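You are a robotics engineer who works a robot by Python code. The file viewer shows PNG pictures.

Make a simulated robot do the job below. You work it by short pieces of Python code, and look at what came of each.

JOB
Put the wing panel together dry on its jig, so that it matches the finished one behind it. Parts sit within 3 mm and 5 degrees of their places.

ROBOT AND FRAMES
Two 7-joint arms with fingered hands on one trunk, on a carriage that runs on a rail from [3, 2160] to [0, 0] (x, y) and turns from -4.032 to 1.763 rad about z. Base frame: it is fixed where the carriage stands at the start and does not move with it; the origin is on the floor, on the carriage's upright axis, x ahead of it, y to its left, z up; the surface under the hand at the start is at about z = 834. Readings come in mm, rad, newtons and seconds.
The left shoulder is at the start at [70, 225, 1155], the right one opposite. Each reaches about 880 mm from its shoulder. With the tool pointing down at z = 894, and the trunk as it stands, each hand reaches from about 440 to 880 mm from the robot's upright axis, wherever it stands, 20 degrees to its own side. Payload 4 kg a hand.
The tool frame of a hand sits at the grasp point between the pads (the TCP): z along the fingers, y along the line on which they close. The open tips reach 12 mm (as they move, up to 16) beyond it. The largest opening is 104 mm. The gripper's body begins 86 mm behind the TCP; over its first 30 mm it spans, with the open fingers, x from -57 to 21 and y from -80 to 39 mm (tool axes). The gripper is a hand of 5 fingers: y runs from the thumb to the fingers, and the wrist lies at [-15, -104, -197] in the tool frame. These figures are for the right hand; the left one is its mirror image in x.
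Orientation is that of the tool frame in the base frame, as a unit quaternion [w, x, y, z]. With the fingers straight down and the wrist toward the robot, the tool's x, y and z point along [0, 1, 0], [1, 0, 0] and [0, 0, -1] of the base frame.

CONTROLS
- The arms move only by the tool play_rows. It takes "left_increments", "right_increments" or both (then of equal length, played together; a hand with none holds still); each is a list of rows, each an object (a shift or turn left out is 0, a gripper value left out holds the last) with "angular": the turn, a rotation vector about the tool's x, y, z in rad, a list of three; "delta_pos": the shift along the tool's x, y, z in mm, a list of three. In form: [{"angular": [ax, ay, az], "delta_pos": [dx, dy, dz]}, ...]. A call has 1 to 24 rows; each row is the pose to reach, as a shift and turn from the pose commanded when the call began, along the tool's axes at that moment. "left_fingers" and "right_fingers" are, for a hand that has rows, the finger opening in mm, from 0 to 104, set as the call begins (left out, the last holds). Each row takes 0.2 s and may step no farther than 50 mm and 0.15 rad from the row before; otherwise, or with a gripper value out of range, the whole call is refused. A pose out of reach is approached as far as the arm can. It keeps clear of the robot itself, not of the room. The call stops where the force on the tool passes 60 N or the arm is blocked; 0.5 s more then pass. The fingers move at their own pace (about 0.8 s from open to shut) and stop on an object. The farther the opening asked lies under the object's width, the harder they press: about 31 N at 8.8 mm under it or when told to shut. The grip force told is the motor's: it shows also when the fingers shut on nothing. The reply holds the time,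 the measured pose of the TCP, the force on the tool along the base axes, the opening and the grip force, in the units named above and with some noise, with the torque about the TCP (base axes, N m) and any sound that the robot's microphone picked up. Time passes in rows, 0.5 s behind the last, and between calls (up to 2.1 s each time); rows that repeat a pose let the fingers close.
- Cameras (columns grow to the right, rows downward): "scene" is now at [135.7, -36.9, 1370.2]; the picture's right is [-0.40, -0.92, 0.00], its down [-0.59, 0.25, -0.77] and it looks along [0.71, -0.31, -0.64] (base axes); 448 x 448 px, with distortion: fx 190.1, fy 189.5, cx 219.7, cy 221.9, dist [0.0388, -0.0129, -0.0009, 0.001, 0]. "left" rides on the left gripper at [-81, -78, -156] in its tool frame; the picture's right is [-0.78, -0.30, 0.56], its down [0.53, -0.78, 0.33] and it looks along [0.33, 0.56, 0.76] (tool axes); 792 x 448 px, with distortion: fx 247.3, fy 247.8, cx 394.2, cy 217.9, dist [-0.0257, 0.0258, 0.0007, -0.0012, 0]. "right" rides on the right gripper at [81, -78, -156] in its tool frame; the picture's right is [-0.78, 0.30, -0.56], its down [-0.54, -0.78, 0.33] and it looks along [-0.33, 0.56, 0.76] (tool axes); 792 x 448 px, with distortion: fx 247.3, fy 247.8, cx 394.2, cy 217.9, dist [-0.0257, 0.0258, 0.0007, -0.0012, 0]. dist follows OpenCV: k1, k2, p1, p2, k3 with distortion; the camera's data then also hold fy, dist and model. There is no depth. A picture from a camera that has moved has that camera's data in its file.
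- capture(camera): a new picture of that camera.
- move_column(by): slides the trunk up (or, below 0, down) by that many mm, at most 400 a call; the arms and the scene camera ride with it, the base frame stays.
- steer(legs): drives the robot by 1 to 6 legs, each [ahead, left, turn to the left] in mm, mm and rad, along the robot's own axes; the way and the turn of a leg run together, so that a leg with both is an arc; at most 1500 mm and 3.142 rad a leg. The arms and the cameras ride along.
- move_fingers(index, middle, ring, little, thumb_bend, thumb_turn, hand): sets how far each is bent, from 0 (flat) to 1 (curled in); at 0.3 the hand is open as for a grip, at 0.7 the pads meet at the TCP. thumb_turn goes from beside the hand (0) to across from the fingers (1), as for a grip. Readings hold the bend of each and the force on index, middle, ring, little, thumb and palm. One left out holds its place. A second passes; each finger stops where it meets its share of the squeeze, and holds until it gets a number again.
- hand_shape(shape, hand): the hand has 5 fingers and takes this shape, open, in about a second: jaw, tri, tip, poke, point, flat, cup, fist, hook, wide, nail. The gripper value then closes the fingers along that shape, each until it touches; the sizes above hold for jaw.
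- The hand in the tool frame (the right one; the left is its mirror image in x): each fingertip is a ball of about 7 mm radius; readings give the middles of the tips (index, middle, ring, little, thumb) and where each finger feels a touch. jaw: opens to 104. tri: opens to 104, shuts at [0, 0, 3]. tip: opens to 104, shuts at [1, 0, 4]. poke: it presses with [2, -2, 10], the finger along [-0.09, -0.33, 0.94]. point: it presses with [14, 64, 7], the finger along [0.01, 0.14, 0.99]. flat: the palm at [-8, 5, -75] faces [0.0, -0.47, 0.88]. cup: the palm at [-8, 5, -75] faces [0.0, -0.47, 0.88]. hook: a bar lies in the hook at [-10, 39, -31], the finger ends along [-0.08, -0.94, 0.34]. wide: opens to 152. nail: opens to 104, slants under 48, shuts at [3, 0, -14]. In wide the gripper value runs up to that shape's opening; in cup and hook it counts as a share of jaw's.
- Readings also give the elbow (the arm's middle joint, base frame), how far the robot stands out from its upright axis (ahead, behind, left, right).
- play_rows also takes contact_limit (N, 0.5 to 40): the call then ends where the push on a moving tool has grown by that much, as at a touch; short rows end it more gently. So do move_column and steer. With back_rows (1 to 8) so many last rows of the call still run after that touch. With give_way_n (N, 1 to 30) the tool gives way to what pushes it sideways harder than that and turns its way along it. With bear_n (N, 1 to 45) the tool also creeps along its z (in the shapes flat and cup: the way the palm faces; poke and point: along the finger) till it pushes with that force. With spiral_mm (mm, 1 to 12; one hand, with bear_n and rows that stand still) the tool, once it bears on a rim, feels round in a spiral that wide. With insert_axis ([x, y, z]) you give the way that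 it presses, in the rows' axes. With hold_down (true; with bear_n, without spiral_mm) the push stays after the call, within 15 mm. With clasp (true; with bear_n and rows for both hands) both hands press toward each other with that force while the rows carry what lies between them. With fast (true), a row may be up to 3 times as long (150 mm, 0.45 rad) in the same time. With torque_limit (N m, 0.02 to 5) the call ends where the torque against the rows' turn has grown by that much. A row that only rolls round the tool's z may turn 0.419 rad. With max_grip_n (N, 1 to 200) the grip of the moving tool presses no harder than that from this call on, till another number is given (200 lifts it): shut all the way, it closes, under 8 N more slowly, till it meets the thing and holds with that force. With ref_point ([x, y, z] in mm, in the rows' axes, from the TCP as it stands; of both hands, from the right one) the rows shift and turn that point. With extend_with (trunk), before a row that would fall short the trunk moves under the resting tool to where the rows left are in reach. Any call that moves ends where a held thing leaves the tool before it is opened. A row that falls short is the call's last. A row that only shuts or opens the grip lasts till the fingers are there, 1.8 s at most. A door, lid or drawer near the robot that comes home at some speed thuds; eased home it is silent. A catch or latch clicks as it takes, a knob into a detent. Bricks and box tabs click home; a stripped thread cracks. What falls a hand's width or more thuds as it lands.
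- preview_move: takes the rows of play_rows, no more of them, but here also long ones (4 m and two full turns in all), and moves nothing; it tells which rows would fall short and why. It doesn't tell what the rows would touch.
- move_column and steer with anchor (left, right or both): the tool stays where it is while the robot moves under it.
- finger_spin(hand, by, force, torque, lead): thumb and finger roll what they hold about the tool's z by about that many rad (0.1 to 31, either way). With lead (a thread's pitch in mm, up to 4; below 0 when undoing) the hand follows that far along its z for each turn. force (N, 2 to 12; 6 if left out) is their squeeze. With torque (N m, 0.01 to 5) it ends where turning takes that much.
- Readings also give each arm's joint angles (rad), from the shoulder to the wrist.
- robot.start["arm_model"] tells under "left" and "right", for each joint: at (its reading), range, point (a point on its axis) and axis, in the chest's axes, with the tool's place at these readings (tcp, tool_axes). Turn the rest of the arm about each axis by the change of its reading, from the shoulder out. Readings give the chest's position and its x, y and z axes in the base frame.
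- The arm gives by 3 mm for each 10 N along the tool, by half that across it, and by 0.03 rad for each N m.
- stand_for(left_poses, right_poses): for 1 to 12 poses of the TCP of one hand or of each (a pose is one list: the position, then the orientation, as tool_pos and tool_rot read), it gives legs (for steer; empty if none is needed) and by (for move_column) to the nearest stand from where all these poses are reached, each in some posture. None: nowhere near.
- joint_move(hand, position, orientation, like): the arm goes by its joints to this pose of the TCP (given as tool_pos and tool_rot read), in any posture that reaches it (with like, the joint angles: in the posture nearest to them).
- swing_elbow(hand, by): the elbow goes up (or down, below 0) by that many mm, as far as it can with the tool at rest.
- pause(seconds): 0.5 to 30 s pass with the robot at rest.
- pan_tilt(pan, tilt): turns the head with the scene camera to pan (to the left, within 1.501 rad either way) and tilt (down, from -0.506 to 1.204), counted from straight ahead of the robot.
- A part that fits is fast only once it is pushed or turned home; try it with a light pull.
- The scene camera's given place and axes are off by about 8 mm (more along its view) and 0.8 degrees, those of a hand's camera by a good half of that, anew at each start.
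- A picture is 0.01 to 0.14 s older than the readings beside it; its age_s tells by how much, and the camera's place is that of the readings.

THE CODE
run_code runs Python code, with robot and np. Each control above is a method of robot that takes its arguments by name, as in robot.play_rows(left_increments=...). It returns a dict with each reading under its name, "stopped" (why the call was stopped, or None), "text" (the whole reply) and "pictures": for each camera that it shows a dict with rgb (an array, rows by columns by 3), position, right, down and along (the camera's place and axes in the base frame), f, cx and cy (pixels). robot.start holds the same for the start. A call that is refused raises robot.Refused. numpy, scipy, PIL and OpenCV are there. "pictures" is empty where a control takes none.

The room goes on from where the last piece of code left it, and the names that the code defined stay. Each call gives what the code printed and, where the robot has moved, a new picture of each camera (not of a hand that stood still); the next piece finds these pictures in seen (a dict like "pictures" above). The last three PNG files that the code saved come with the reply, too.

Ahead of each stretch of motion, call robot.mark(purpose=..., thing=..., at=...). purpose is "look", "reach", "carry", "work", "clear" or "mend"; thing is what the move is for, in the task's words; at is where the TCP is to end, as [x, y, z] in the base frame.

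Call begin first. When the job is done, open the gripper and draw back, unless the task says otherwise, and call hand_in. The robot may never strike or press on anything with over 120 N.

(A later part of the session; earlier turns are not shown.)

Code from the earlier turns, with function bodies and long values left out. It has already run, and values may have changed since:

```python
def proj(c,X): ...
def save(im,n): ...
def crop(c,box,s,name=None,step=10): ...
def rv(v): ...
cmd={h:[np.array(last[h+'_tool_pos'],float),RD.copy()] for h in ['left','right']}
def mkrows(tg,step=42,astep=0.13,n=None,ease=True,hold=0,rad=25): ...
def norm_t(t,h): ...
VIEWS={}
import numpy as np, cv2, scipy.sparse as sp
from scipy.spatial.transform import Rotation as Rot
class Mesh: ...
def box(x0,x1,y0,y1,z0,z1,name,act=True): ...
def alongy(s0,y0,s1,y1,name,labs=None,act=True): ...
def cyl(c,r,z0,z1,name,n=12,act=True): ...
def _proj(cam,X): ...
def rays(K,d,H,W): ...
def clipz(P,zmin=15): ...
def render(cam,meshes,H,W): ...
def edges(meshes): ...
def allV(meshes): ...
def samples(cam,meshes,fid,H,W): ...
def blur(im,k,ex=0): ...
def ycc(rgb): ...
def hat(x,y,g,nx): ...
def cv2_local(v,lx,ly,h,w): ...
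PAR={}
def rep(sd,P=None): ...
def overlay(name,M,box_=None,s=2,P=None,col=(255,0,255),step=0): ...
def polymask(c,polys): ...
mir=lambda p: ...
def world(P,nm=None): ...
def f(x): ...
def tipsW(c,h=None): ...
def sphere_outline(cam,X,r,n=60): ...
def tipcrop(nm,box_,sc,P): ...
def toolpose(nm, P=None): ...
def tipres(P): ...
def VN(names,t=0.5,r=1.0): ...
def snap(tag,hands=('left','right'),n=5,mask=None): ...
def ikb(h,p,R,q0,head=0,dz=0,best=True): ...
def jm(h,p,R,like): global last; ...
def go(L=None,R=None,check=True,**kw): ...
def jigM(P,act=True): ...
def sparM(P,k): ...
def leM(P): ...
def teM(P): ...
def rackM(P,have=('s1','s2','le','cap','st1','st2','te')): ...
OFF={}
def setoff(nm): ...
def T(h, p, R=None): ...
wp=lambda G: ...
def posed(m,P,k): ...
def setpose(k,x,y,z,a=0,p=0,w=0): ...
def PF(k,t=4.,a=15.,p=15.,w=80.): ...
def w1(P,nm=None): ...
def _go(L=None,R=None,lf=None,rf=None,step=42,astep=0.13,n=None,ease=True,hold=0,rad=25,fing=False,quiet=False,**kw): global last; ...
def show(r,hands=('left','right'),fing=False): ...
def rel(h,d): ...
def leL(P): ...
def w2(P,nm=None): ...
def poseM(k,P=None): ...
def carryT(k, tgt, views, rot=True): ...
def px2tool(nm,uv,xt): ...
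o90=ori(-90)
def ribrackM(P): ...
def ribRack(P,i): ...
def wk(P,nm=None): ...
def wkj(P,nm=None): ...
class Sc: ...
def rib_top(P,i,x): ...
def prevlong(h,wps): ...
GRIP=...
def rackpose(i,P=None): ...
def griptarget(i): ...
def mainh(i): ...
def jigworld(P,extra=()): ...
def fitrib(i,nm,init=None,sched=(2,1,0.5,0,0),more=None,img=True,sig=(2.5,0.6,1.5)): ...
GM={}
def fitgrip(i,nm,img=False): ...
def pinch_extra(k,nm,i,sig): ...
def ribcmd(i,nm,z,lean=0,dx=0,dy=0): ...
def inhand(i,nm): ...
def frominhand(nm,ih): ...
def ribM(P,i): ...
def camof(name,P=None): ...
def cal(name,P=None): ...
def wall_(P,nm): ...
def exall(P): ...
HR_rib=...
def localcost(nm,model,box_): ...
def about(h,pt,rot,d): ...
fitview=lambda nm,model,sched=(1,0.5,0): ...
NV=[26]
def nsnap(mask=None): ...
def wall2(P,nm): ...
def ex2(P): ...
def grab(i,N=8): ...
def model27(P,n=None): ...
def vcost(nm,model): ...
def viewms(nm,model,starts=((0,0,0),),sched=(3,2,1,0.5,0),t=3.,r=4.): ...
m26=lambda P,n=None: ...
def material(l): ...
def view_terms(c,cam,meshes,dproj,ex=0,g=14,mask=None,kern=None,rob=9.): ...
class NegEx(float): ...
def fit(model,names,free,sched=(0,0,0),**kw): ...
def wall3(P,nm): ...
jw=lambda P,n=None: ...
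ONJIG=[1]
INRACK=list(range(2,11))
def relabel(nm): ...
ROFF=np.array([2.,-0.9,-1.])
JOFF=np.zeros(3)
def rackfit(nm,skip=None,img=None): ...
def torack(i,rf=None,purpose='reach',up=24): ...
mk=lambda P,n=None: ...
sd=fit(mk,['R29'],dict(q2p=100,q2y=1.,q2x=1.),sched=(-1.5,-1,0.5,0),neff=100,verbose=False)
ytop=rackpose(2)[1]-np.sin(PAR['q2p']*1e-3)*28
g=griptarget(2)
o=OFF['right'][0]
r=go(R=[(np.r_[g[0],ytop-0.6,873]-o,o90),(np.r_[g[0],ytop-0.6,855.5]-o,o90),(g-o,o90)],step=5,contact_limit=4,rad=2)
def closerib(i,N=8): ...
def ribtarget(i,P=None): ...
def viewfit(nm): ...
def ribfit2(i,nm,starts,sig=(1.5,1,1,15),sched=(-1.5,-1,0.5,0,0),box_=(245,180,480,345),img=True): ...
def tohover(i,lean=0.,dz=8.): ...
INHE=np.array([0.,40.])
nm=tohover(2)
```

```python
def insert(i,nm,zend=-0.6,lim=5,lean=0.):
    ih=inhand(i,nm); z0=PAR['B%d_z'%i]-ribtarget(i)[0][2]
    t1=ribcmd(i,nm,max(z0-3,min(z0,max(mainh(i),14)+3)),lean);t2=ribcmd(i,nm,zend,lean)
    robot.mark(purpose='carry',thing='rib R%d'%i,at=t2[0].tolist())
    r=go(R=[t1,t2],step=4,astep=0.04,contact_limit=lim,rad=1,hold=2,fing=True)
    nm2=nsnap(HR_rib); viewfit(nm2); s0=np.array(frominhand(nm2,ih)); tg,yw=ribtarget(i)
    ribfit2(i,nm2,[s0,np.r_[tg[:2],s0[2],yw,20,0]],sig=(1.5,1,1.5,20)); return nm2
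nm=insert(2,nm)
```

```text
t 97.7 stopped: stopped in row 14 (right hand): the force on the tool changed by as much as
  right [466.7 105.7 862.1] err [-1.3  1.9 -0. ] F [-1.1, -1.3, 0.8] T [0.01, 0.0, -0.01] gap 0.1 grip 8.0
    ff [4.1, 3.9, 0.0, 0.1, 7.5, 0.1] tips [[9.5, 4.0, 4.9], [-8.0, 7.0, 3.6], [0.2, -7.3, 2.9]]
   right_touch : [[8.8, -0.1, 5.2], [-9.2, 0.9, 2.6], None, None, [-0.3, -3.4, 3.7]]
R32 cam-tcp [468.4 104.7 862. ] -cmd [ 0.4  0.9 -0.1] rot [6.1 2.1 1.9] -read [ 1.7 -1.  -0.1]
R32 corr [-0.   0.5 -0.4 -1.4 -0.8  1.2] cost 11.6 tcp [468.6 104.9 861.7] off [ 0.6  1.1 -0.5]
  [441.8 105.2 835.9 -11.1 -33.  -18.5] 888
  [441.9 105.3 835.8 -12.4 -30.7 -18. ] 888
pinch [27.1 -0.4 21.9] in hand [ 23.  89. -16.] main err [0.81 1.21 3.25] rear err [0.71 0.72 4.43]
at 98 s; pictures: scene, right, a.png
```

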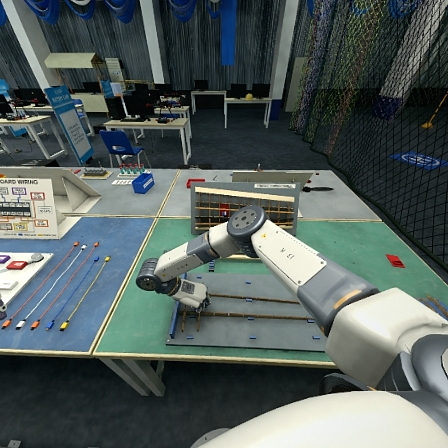

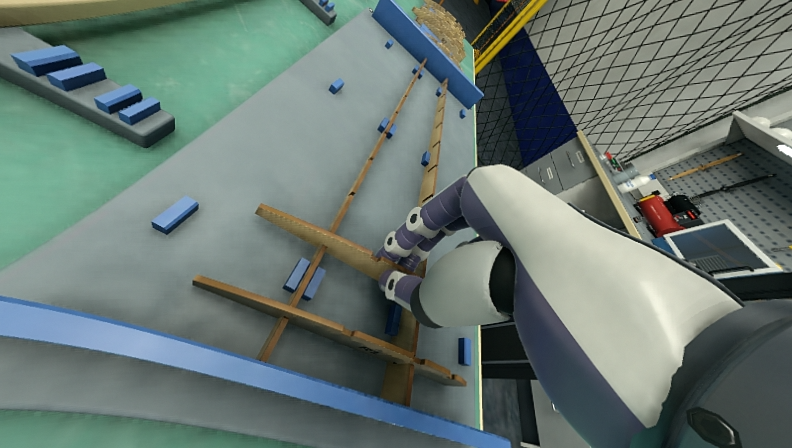

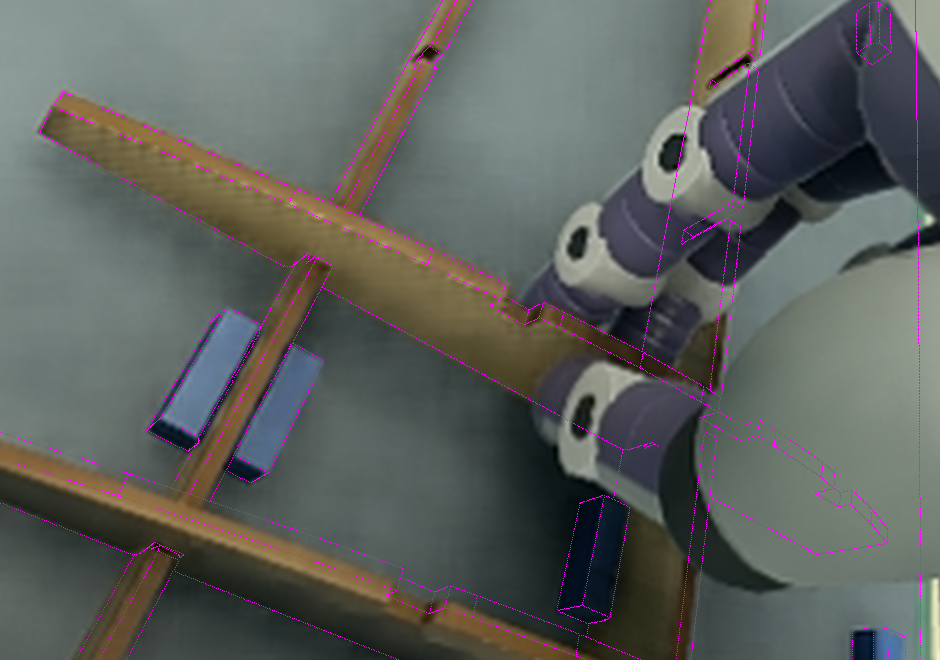

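```python
import inspect
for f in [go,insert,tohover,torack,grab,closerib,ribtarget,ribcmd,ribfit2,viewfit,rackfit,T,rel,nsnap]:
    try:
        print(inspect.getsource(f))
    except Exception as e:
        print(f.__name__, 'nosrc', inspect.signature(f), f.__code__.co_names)
print(ONJIG,INRACK,nm,NV,GRIP)
print(cmd)
```

```text
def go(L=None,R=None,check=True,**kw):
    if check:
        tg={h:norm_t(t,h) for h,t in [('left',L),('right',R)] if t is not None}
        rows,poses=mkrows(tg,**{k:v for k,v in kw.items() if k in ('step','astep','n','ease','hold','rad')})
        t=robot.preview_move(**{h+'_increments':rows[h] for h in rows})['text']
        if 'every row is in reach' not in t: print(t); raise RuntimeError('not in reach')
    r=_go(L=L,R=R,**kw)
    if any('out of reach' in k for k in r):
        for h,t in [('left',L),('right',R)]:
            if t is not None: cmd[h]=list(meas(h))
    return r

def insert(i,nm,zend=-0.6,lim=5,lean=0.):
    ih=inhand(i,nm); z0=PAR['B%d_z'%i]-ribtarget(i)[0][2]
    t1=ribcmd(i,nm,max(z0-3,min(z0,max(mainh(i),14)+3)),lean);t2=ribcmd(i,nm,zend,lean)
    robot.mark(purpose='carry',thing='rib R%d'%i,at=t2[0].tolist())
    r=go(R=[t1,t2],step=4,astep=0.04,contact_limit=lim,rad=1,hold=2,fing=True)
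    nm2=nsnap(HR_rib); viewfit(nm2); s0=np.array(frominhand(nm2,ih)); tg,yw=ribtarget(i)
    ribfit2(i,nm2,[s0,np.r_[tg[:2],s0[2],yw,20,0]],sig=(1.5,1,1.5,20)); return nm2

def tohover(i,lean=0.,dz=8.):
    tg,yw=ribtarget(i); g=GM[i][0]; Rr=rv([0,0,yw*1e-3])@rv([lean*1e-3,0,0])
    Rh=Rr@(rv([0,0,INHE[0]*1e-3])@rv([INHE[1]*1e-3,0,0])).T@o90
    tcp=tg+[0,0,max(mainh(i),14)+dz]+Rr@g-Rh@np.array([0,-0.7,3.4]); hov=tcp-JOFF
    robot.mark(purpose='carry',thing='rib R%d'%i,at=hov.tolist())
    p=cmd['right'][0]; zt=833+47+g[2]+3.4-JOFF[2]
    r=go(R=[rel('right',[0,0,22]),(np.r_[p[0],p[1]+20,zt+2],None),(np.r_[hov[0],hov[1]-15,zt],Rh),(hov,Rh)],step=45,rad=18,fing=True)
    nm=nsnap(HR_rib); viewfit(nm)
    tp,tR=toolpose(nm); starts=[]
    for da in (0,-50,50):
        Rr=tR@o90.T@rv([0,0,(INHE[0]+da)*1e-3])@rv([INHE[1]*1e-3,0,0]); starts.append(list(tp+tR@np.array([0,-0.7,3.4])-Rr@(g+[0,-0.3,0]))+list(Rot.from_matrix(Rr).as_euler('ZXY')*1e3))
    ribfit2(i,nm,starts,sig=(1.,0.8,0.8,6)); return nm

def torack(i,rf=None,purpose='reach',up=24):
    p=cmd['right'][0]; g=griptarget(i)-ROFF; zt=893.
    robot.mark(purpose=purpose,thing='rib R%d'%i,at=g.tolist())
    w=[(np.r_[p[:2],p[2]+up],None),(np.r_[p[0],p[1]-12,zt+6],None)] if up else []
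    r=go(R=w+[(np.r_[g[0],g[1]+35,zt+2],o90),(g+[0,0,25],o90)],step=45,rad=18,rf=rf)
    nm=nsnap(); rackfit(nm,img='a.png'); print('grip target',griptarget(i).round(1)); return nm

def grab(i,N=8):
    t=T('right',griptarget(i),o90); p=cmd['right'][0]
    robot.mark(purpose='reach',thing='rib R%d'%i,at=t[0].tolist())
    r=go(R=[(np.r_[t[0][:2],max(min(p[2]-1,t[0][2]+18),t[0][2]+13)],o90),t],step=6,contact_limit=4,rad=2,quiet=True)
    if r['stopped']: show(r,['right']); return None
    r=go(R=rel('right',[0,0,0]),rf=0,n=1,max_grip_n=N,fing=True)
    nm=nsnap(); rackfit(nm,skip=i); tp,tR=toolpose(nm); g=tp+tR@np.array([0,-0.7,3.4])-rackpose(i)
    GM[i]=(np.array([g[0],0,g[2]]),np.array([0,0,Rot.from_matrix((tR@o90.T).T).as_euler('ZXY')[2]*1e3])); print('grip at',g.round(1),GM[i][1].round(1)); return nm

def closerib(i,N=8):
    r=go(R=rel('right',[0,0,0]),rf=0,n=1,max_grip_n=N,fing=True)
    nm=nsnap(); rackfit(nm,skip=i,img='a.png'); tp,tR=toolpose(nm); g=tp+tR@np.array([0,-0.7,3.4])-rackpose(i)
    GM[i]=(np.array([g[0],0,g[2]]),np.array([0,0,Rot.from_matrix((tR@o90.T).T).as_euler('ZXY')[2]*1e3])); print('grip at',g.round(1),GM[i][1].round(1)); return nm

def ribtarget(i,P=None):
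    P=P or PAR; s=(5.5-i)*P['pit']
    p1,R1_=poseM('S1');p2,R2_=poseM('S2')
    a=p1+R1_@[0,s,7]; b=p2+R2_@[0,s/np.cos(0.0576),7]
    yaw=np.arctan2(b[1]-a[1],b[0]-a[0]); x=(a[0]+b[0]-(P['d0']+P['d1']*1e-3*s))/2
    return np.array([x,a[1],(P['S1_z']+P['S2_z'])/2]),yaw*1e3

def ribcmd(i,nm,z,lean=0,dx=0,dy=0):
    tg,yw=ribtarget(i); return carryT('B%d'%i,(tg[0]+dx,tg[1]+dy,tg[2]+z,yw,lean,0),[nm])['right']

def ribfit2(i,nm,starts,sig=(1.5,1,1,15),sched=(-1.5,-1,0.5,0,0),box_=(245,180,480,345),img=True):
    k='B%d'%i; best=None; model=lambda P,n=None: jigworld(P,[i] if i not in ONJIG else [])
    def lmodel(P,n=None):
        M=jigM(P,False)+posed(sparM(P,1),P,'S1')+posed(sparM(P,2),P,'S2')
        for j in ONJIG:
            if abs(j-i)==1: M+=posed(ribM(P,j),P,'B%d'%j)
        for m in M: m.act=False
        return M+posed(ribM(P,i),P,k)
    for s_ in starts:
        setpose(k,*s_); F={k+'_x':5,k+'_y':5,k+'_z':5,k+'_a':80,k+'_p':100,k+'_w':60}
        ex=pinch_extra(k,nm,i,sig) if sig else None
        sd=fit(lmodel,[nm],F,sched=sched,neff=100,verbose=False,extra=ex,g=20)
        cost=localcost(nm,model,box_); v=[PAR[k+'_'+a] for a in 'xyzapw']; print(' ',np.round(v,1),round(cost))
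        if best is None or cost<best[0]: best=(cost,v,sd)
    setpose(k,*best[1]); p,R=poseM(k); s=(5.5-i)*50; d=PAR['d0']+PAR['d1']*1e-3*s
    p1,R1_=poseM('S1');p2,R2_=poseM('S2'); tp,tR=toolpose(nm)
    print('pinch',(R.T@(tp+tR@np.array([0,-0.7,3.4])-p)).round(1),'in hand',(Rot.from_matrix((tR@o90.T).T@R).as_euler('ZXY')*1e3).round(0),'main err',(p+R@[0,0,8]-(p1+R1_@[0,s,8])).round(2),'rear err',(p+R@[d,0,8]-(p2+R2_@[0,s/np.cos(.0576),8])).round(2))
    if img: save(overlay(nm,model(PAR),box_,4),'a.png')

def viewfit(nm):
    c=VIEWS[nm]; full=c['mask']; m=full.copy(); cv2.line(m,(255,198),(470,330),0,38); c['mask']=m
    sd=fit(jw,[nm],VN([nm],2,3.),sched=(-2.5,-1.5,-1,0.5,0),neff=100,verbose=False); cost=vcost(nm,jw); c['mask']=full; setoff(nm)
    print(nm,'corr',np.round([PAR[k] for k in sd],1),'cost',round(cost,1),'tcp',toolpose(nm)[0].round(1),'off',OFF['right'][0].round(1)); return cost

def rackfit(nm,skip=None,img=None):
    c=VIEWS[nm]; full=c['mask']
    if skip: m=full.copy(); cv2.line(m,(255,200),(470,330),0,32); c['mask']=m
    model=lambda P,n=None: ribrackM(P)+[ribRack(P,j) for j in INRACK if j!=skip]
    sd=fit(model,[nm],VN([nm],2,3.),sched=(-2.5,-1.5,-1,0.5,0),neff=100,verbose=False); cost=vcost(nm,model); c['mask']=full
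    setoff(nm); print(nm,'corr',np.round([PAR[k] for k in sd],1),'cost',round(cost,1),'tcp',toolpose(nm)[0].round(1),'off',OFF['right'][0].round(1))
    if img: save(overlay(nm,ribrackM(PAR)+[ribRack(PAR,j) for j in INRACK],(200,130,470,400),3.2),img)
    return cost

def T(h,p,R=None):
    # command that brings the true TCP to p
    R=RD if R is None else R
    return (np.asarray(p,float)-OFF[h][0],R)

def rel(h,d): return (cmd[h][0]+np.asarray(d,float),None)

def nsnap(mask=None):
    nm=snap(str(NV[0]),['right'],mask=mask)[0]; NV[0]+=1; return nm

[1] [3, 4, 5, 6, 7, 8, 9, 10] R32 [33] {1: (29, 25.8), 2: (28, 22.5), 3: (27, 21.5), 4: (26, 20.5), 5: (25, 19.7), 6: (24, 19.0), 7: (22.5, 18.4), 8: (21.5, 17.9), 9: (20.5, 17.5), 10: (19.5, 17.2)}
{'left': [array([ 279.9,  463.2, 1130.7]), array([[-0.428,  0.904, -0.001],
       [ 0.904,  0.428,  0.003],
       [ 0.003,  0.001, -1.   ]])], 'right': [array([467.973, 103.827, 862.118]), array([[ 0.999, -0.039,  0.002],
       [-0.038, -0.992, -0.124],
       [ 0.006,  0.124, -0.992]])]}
at 98 s; pictures: none, as the robot has not moved
```

```python
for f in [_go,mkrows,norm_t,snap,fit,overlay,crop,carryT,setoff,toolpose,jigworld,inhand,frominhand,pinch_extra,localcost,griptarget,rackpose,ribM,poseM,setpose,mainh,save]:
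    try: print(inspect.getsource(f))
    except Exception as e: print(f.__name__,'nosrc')
save(overlay('R32',jigworld(PAR,[2]),(200,130,560,400),3),'a.png')
save(crop('R32',(200,130,560,400),3),'b.png')
```

```text
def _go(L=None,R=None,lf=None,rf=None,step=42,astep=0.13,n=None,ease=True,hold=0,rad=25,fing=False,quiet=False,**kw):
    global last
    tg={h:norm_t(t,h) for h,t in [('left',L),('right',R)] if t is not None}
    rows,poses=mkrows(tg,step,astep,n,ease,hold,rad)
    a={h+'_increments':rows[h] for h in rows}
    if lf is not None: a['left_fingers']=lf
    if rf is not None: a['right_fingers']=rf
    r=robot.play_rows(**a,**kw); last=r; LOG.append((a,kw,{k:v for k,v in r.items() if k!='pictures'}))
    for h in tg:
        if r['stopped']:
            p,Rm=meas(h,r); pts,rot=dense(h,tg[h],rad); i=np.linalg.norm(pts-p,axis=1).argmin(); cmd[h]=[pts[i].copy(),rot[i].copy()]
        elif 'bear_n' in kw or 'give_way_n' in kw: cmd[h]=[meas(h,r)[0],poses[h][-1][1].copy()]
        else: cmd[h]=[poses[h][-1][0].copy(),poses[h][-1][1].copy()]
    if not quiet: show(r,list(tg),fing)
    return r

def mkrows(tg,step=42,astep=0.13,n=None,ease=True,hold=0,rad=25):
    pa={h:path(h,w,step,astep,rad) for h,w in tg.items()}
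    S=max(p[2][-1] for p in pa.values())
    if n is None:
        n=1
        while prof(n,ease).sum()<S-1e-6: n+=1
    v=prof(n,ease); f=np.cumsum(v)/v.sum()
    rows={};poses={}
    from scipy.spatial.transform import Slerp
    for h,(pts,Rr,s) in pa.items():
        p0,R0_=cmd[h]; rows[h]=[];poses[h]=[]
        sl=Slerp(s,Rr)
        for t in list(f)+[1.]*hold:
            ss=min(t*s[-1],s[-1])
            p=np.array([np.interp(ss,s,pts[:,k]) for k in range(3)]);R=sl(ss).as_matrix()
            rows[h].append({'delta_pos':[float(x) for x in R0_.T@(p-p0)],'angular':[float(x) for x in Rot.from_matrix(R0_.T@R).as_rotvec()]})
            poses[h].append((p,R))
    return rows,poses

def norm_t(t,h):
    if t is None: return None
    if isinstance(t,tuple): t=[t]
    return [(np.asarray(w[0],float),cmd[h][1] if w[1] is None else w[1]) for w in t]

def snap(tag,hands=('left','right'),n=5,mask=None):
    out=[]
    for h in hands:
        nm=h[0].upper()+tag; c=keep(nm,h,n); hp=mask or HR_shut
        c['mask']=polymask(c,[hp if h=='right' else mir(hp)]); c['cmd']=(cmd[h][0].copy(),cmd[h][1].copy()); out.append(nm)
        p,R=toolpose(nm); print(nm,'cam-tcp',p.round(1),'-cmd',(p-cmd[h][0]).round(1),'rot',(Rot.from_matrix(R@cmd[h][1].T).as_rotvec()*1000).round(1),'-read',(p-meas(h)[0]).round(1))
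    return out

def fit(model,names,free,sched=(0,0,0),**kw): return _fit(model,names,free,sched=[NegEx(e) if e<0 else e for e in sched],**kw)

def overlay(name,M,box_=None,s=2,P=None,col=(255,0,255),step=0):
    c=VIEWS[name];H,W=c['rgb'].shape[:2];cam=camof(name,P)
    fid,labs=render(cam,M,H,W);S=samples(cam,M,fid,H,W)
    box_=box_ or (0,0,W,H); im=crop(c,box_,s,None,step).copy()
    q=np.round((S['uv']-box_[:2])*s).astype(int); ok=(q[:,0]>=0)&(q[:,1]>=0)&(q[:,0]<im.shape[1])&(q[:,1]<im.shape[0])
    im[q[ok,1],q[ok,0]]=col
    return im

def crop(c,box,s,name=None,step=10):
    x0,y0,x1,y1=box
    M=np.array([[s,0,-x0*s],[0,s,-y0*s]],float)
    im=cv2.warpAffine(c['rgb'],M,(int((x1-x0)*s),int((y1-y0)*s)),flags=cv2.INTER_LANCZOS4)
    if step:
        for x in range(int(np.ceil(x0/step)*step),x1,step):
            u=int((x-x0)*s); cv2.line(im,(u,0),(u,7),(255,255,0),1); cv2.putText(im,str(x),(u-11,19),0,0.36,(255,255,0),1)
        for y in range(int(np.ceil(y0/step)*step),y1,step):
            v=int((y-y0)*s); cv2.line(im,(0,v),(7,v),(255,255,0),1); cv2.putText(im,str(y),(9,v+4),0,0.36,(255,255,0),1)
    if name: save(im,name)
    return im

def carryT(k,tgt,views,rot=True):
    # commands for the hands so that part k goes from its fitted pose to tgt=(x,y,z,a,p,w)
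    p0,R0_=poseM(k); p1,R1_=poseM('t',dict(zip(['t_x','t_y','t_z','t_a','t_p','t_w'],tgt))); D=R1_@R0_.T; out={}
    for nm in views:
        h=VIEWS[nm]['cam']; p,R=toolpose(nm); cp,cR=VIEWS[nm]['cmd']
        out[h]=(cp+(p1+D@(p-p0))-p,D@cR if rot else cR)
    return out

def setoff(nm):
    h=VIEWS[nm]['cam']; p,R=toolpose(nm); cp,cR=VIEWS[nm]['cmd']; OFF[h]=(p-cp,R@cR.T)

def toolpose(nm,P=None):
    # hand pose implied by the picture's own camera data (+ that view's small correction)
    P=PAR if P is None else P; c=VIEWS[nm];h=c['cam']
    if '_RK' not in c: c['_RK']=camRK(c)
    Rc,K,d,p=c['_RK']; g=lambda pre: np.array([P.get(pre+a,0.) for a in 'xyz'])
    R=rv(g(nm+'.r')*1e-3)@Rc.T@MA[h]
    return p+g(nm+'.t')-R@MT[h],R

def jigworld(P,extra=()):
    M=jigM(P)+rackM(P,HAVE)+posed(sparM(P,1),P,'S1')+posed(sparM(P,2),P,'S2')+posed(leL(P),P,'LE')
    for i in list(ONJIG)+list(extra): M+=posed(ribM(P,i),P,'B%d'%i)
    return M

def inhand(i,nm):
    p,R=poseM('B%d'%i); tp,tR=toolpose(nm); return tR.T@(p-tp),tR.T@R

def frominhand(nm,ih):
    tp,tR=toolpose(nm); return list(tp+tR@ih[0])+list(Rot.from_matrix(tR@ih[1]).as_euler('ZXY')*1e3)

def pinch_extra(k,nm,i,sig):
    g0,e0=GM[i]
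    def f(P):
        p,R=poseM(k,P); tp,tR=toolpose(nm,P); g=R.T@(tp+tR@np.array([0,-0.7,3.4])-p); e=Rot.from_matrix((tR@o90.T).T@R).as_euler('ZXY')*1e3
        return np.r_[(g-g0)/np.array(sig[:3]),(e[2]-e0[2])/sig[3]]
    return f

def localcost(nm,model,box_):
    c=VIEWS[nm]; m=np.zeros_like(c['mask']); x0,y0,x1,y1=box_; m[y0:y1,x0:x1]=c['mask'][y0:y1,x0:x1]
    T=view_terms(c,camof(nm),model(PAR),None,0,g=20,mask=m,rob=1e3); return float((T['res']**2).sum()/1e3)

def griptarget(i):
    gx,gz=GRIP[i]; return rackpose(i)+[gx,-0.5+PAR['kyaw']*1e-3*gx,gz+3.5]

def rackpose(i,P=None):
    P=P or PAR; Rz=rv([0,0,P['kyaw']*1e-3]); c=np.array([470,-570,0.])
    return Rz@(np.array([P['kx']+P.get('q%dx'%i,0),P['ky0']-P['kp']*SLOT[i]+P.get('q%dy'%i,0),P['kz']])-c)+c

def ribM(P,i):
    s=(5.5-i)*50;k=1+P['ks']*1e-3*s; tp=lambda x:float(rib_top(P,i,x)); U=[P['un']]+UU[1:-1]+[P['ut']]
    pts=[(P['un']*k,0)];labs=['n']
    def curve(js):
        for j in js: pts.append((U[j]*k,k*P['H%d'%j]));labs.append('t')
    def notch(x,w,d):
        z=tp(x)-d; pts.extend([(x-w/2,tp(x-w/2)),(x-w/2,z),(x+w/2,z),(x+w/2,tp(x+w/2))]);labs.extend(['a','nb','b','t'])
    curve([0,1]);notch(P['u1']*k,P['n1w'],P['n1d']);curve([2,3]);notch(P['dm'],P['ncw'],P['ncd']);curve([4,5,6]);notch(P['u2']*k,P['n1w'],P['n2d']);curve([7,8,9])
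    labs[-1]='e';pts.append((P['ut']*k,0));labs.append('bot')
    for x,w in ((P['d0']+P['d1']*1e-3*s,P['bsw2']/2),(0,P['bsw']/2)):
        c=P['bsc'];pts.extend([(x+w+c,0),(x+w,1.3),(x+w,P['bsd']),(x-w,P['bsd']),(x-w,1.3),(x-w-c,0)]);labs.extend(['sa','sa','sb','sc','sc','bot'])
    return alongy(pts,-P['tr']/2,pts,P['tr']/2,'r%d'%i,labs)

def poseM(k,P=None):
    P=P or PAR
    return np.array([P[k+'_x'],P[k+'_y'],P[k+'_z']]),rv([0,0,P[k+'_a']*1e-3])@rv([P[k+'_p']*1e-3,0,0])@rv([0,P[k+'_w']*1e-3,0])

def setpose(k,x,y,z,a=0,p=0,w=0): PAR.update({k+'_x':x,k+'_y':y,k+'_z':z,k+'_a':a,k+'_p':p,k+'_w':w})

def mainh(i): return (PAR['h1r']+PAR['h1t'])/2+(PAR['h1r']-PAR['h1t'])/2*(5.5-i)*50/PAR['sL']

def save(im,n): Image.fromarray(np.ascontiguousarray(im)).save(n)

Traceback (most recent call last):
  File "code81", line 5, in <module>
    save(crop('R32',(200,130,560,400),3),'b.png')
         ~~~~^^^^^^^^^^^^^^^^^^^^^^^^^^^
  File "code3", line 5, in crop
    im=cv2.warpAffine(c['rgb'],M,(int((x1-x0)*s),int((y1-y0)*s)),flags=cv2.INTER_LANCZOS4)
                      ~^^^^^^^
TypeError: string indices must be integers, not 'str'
at 98 s; pictures: a.png
```

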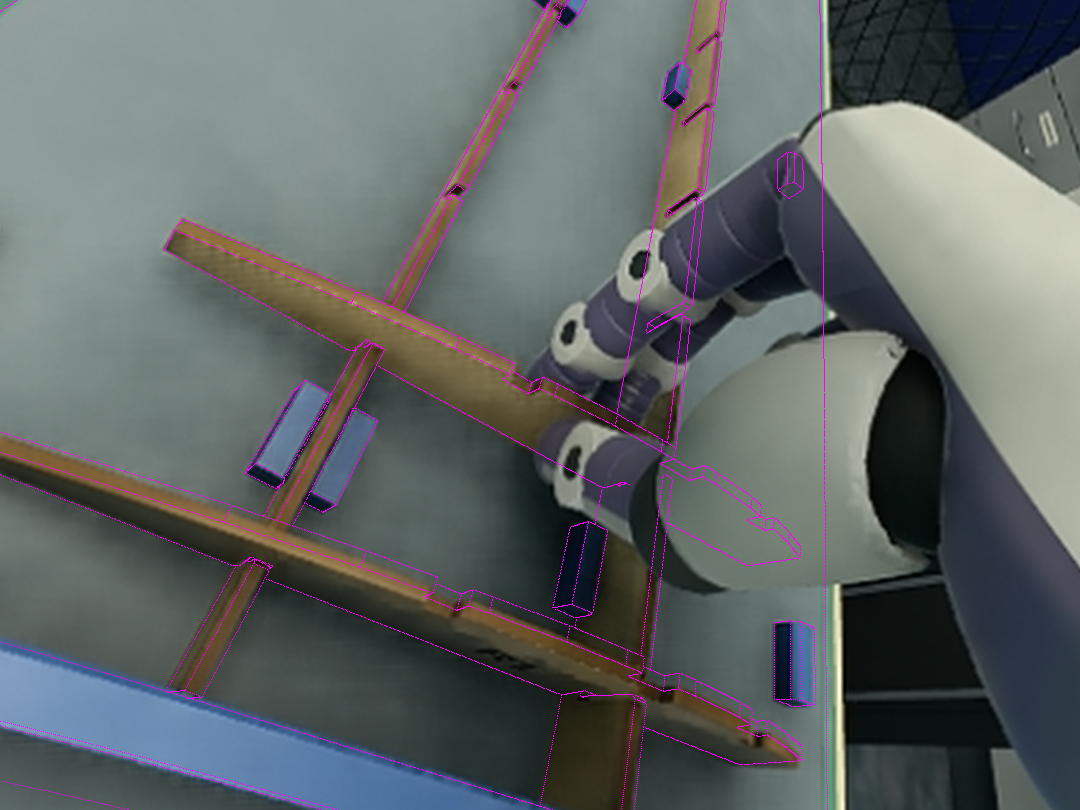

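```python
old={k:PAR[k] for k in PAR if k[:3] in('B1_','S1_','S2_','B2_')}; print({k:round(v,1) for k,v in old.items()})
best=None
for lean in (0,-40,-80,40):
    PAR.update(old); PAR['B1_p']=lean
    sd=fit(lambda P,n=None: jigworld(P,[2]),['R32'],{'B1_x':3,'B1_y':3,'B1_z':2,'B1_a':30,'B1_p':100,'B1_w':10},sched=(-1.5,-1,0.5,0,0),neff=100,verbose=False,g=20)
    c_=vcost('R32',lambda P,n=None: jigworld(P,[2])); v=[PAR['B1_'+a] for a in 'xyzapw']; print(lean,np.round(v,1),c_)
    if best is None or c_<best[0]: best=(c_,v)
setpose('B1',*best[1])
save(overlay('R32',jigworld(PAR,[2]),(200,130,560,400),3),'a.png')
```

```text
{'S1_x': 440.7, 'S1_y': -70.7, 'S1_z': 832.7, 'S1_a': -1.7, 'S1_p': -0.6, 'S1_w': -14.4, 'S2_x': 506.9, 'S2_y': -71.1, 'S2_z': 832.8, 'S2_a': -58.4, 'S2_p': -0.0, 'S2_w': -31.0, 'B1_x': 440.4, 'B1_y': 154.5, 'B1_z': 832.5, 'B1_a': -10.9, 'B1_p': 72.7, 'B1_w': -0.5, 'B2_x': 441.9, 'B2_y': 105.3, 'B2_z': 835.8, 'B2_a': -12.4, 'B2_p': -30.7, 'B2_w': -18.0}
0 [441.2 153.1 832.3  -7.6 -44.4  -0.9] 11.08281746277557
-40 [441.2 152.2 832.5  -5.9 -79.8  -0.7] 11.190383605281243
-80 [ 441.4  151.1  833.    -9.6 -124.5   -0.5] 11.33146033262488
40 [441.3 152.8 832.3  -5.6 -55.6  -2.6] 11.12518215237801
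at 98 s; pictures: a.png
```

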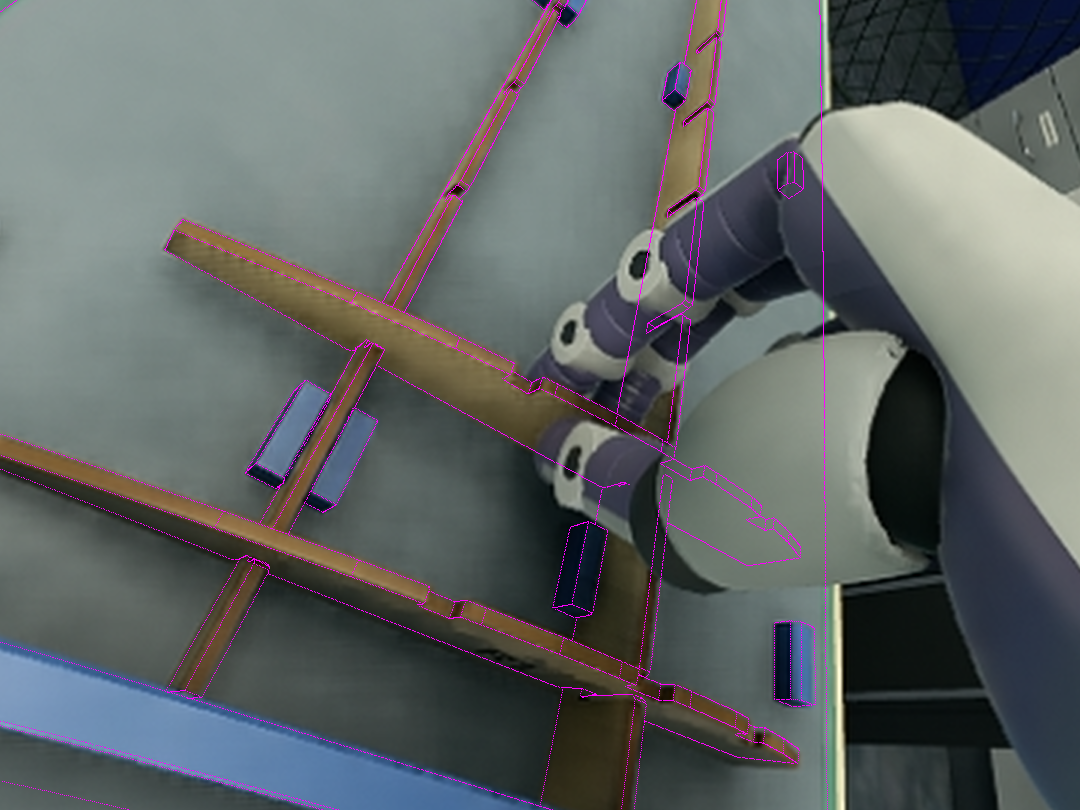

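```python
t=ribcmd(2,'R32',-0.8,lean=0); print(t[0]-cmd['right'][0])
robot.mark(purpose='carry',thing='rib R2',at=t[0].tolist())
ih=inhand(2,'R32')
r=go(R=t,step=3,astep=0.03,contact_limit=6,hold=2,fing=True)
nm=nsnap(HR_rib); viewfit(nm); s0=np.array(frominhand(nm,ih)); tg,yw=ribtarget(2)
ribfit2(2,nm,[s0,np.r_[tg,yw,0,0]],sig=(1.5,1,1.5,20))
```

```text
[-0.43  -1.565 -4.399]
t 98.8 stopped: stopped in row 3 (right hand): the force on the tool changed by as much as 
  right [466.7 104.3 861.4] err [-1.2  0.7 -0.1] F [-0.6, -0.6, 2.0] T [-0.01, -0.02, -0.01] gap 0.1 grip 8.0
    ff [3.6, 4.2, 0.0, 0.0, 7.6, 0.1] tips [[9.5, 4.5, 3.9], [-8.0, 7.0, 3.6], [0.2, -7.3, 2.9]]
   right_touch : [[9.0, -0.2, 3.9], [-9.0, 1.0, 2.3], None, None, [0.8, -3.4, 3.1]]
R33 cam-tcp [468.2 104.  860.9] -cmd [ 0.2  0.4 -0.6] rot [18.5  6.  -1. ] -read [ 1.5 -0.3 -0.5]
R33 corr [-0.1  0.7  0.1  0.1 -1.9  1.9] cost 12.5 tcp [468.5 104.6 860.8] off [ 0.6  1.  -0.7]
  [441.9 105.1 835.3 -16.2 -28.2 -13.4] 706
  [441.9 105.  835.2 -15.7 -27.2 -14.1] 702
pinch [26.9 -0.3 21.8] in hand [ 21.  75. -17.] main err [0.91 0.91 2.59] rear err [0.8  0.16 3.48]
at 99 s; pictures: scene, a.png
```

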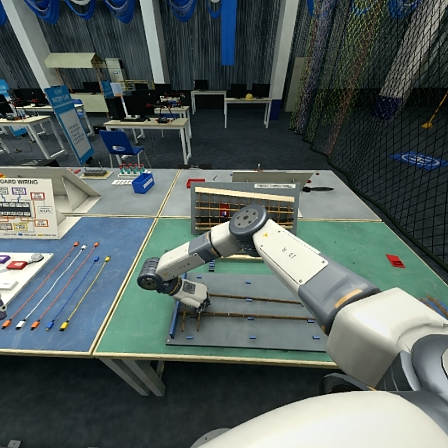

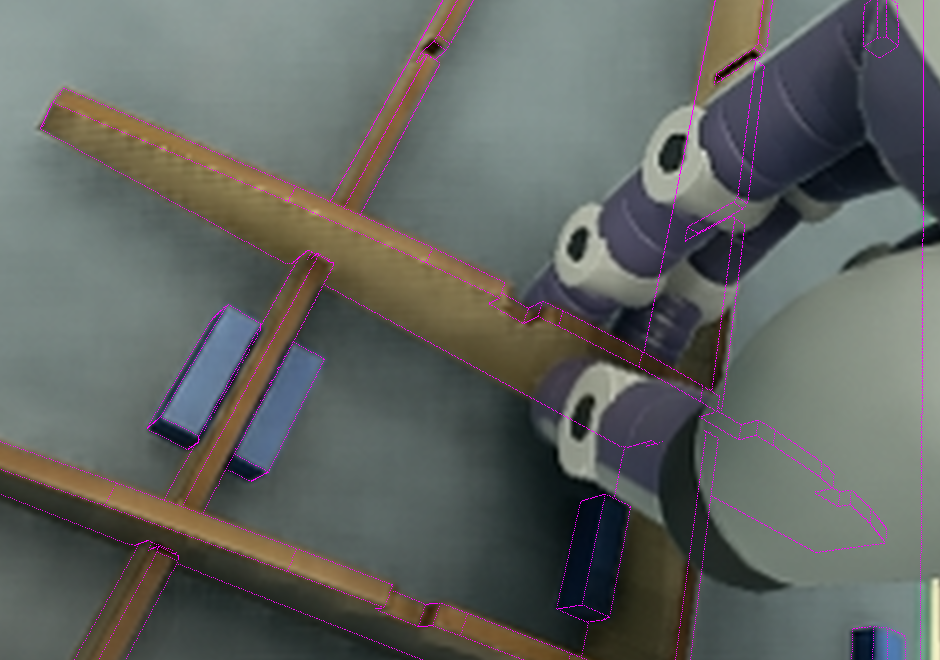

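```python
print(GM, mainh(2))
tg,yw=ribtarget(2); i=2;k='B2'
def lmodel(P,n=None):
    M=jigM(P,False)+posed(sparM(P,1),P,'S1')+posed(sparM(P,2),P,'S2')+posed(ribM(P,1),P,'B1')
    return M+posed(ribM(P,i),P,k)
keepv=[PAR[k+'_'+a] for a in 'xyzapw']; ims=[]
for z in (0,1.5,3,4.5):
    setpose(k,tg[0]+z*.4,tg[1]+z*.4,tg[2]+z,yw,-20,0)
    sd=fit(lmodel,['R33'],{k+'_x':5,k+'_y':5,k+'_a':80,k+'_p':100},sched=(-1.5,-1,0.5,0,0),neff=100,verbose=False,g=20)
    print(z,np.round([PAR[k+'_'+a] for a in 'xyzapw'],1),tg.round(1),round(yw),localcost('R33',lmodel,(245,180,480,345)))
    if z in(0,3): ims.append(overlay('R33',lmodel(PAR),(250,195,420,285),6))
setpose(k,*keepv)
save(np.vstack(ims),'a.png'); save(crop(VIEWS['R33'],(250,195,420,330),6),'b.png')
```

```text
{1: (array([29. ,  0. , 25.8]), array([0., 0., 0.])), 2: (array([27.386,  0.   , 22.591]), array([0.   , 0.   , 2.223]))} 25.297358123337176
0 [442.3 103.9 832.7 -24.  -19.1   0. ] [441.  104.3 832.7] -5 575.2846952242069
1.5 [442.1 104.7 834.2 -23.6 -20.3   0. ] [441.  104.3 832.7] -5 570.6294959870977
3 [442.  105.4 835.7 -22.8 -23.7   0. ] [441.  104.3 832.7] -5 566.2160716264088
4.5 [441.8 106.2 837.2 -22.7 -27.4   0. ] [441.  104.3 832.7] -5 559.2323003695018
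at 99 s; pictures: a.png, b.png
```

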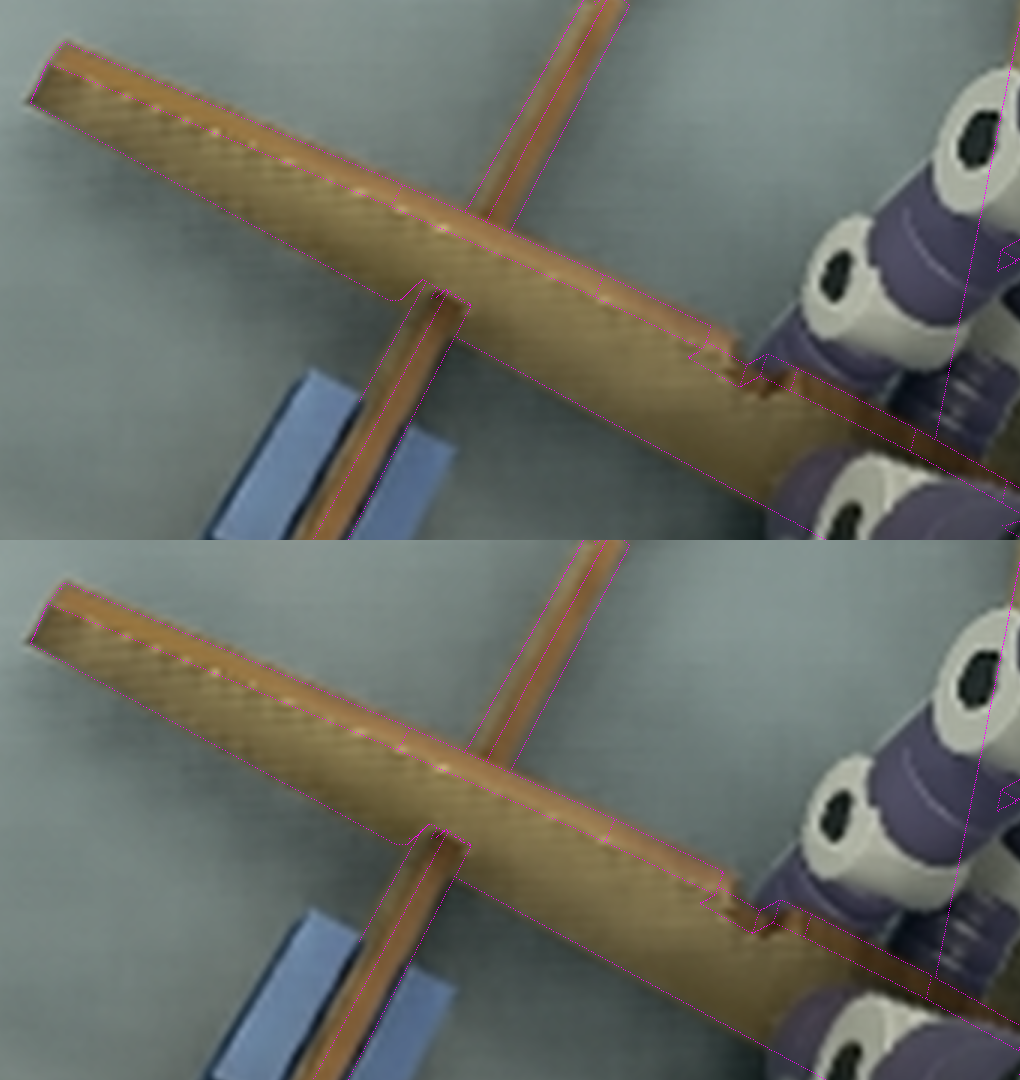

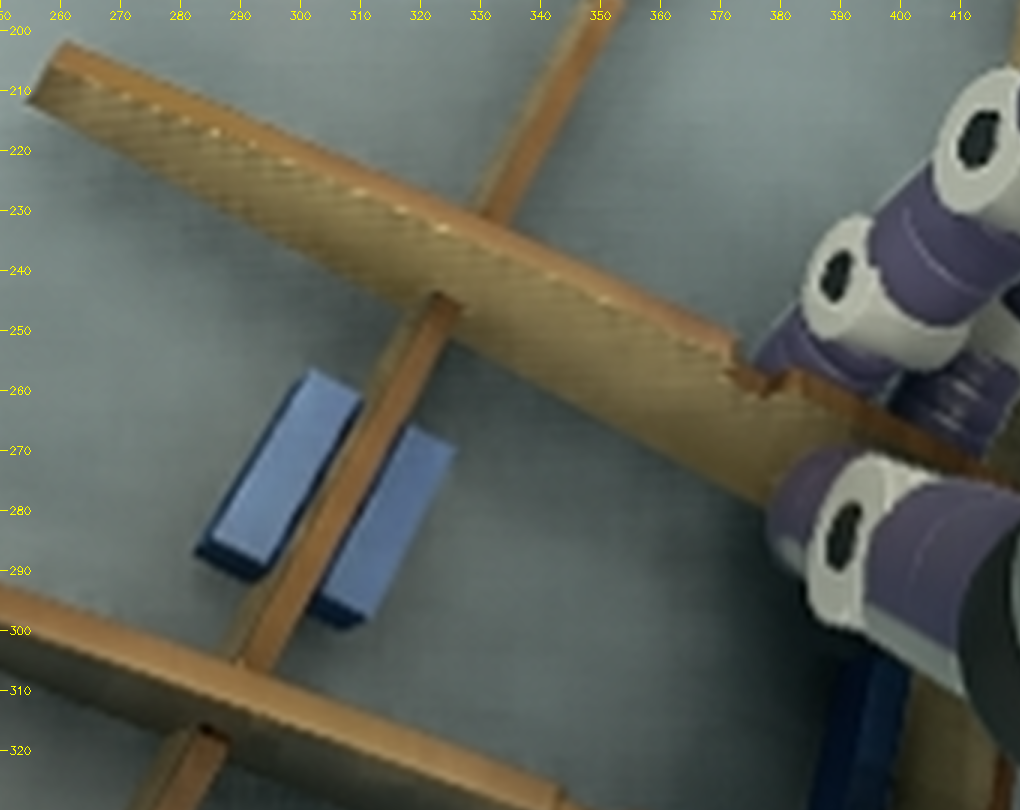

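```python
print({k:round(v,2) for k,v in PAR.items() if '.' not in k and '_' not in k})
d=PAR['d0']+PAR['d1']*1e-3*175; print(d,rib_top(PAR,2,d))
c=cal('R33')
p2,R2_=poseM('S2')
for z in (0,5,7.4,10,13.8,20):
    print(z,proj(c,p2+R2_@[0,175/np.cos(.0576)+2,z]).round(1))
```

```text
{'zt': 819.15, 'zp': 832.58, 'jyaw': -1.59, 'jy': -70.73, 'px0': 351.55, 'px1': 619.58, 'pyL': 263.59, 'pyR': 272.86, 'wi': 249.65, 'ww': 7.88, 'wh': 36.78, 'wx0': 365.41, 'wx1': 605.75, 'bl': 19.98, 'bh': 8.05, 'bw': 6.98, 'bg': 4.05, 'bc': 0.83, 'bcz': 2.7, 'st': 199.78, 'xm': 440.6, 'xr': 506.83, 'sr': 57.36, 'xle': 381.72, 'sle': -40.83, 'xte': 572.64, 'ste': 93.88, 'sw': 7.4, 'ry': -70.92, 'rs': 149.51, 'rw': 22.87, 'rx0': 635.99, 'rx1': 839.78, 'zr': 832.49, 'ryaw': -1.29, 'hw': 4.97, 'hh': 6.1, 'hl': 20.17, 'xs1': 649.96, 'xs2': 675.0, 'ts': 3.04, 'sL': 248.68, 'sy1': -70.97, 'sy2': -70.85, 'h1r': 27.15, 'h1t': 14.63, 'h2r': 13.95, 'h2t': 13.66, 'pit': 50.0, 'slw': 4.03, 'xst1': 752.61, 'xst2': 776.74, 'stw': 5.0, 'sth': 4.06, 'xcap': 728.22, 'capw': 7.78, 'caph': 5.34, 'yst': -70.7, 'sf1': 0.35, 'sf2': 0.54, 'slc': 0.92, 'lex0': 694.18, 'lex1': 706.64, 'lehr': 20.82, 'leht': 12.37, 'tex0': 801.52, 'tex1': 827.22, 'tehr': 9.4, 'teht': 6.01, 'yle': -71.1, 'yte': -70.12, 'teh1': 0.59, 'len0': 9.0, 'lexm': -0.75, 'lefm': 0.89, 'sb1': 7.37, 'sb2': 7.48, 'sh': 8.27, 'sc': 1.8, 'scz': 2.39, 'ote': -2.39, 'ole': -0.67, 'wc': 0.68, 'teLr': 0.0, 'lexr': 693.0, 'lext': 693.0, 'lefr': 0.5, 'left': 0.6, 'slcz': 1.26, 'lemr': 5.44, 'lemt': -0.6, 'lezr': 16.1, 'lezt': 8.94, 'teL': 250.97, 'un': -46.08, 'ut': 106.32, 'ks': 0.87, 'u1': -27.34, 'u2': 40.46, 'n1w': 7.12, 'n1d': 3.98, 'n2d': 3.91, 'ncw': 9.91, 'ncd': 4.69, 'bsw': 4.65, 'bsd': 8.69, 'tr': 3.0, 'd0': 65.93, 'd1': 56.83, 'H0': 16.93, 'H1':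 20.26, 'H2': 25.32, 'H3': 26.4, 'H4': 26.68, 'H5': 26.3, 'H6': 24.7, 'H7': 21.41, 'H8': 16.97, 'H9': 8.54, 'kx0': 395.71, 'kx1': 543.19, 'ky0': -427.38, 'kp': 34.05, 'kz': 826.17, 'kh': 7.65, 'kbx0': 415.09, 'kbx1': 523.76, 'kg': 5.69, 'kyaw': -2.03, 'ke0': 33.5, 'ke1': 35.29, 'kx': 441.42, 'bsc': 0.94, 'q1x': 0.0, 'q1y': 0.0, 'q1p': 0.0, 'q2x': -0.15, 'q2y': 0.0, 'q2p': 0.0, 'q3x': 0.0, 'q3y': 0.0, 'q3p': 0.0, 'q4x': 0.0, 'q4y': 0.0, 'q4p': 0.0, 'q5x': 0.0, 'q5y': 0.0, 'q5p': 0.0, 'q6x': 0.0, 'q6y': 0.0, 'q6p': 0.0, 'q7x': 0.0, 'q7y': 0.0, 'q7p': 0.0, 'q8x': 0.0, 'q8y': 0.0, 'q8p': 0.0, 'q9x': 0.0, 'q9y': 0.0, 'q9p': 0.0, 'q10x': 0.0, 'q10y': 0.0, 'q10p': 0.0, 'dm': 0.15, 'bsw2': 4.43}
75.87488559782255 21.91571707048866
0 [318.7 250.4]
5 [321.5 248.2]
7.4 [322.9 247.1]
10 [324.5 245.9]
13.8 [326.8 244.1]
20 [330.8 241. ]
at 99 s; pictures: none, as the robot has not moved
```

```python
robot.mark(purpose='clear',thing='rib R2',at=cmd['right'][0].tolist())
r=go(R=rel('right',[0,0,0]),rf=8,n=1,fing=True)
ONJIG.append(2)
nm=nsnap(HR_rib); viewfit(nm)
ims=[]
for z in (0,3):
    setpose(k,tg[0]+z*.4,tg[1]+z*.4,tg[2]+z,yw,-20,0)
    sd=fit(lmodel,[nm],{k+'_x':5,k+'_y':5,k+'_a':80,k+'_p':100},sched=(-1.5,-1,0.5,0,0),neff=100,verbose=False,g=20)
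    print(z,np.round([PAR[k+'_'+a] for a in 'xyzapw'],1),tg.round(1),round(yw),localcost(nm,lmodel,(245,180,480,345)))
    if z in(0,): save(overlay(nm,lmodel(PAR),(240,180,480,370),4.5),'a.png')
save(crop(VIEWS[nm],(250,195,420,330),6),'b.png')
```

```text
t 100.2 stopped: None
  right [468.3 105.  860.4] err [ 0.4  1.4 -1.1] F [-0.28, -0.07, 0.82] T [-0.01, -0.02, -0.01] gap 8.2 grip 0.1
    ff [0.0, 0.0, 0.0, 0.1, 0.1, 0.0] tips [[8.6, 11.2, 4.7], [-9.1, 10.7, 3.9], [-0.3, -12.2, 3.2]]
R34 cam-tcp [468.  103.6 860.4] -cmd [ 0.1 -0.  -1.2] rot [18.5  6.7  2.4] -read [-0.3 -1.4 -0. ]
R34 corr [ 0.5  0.9  0.   0.4 -1.4 -1.4] cost 11.9 tcp [468.5 104.7 860.2] off [ 0.6  1.1 -1.3]
0 [442.3 103.9 832.7 -19.2  40.    0. ] [441.  104.3 832.7] -5 522.2254379855725
3 [442.  105.5 835.7 -19.3  28.8   0. ] [441.  104.3 832.7] -5 515.569506587865
at 100 s; pictures: scene, right, a.png, b.png
```

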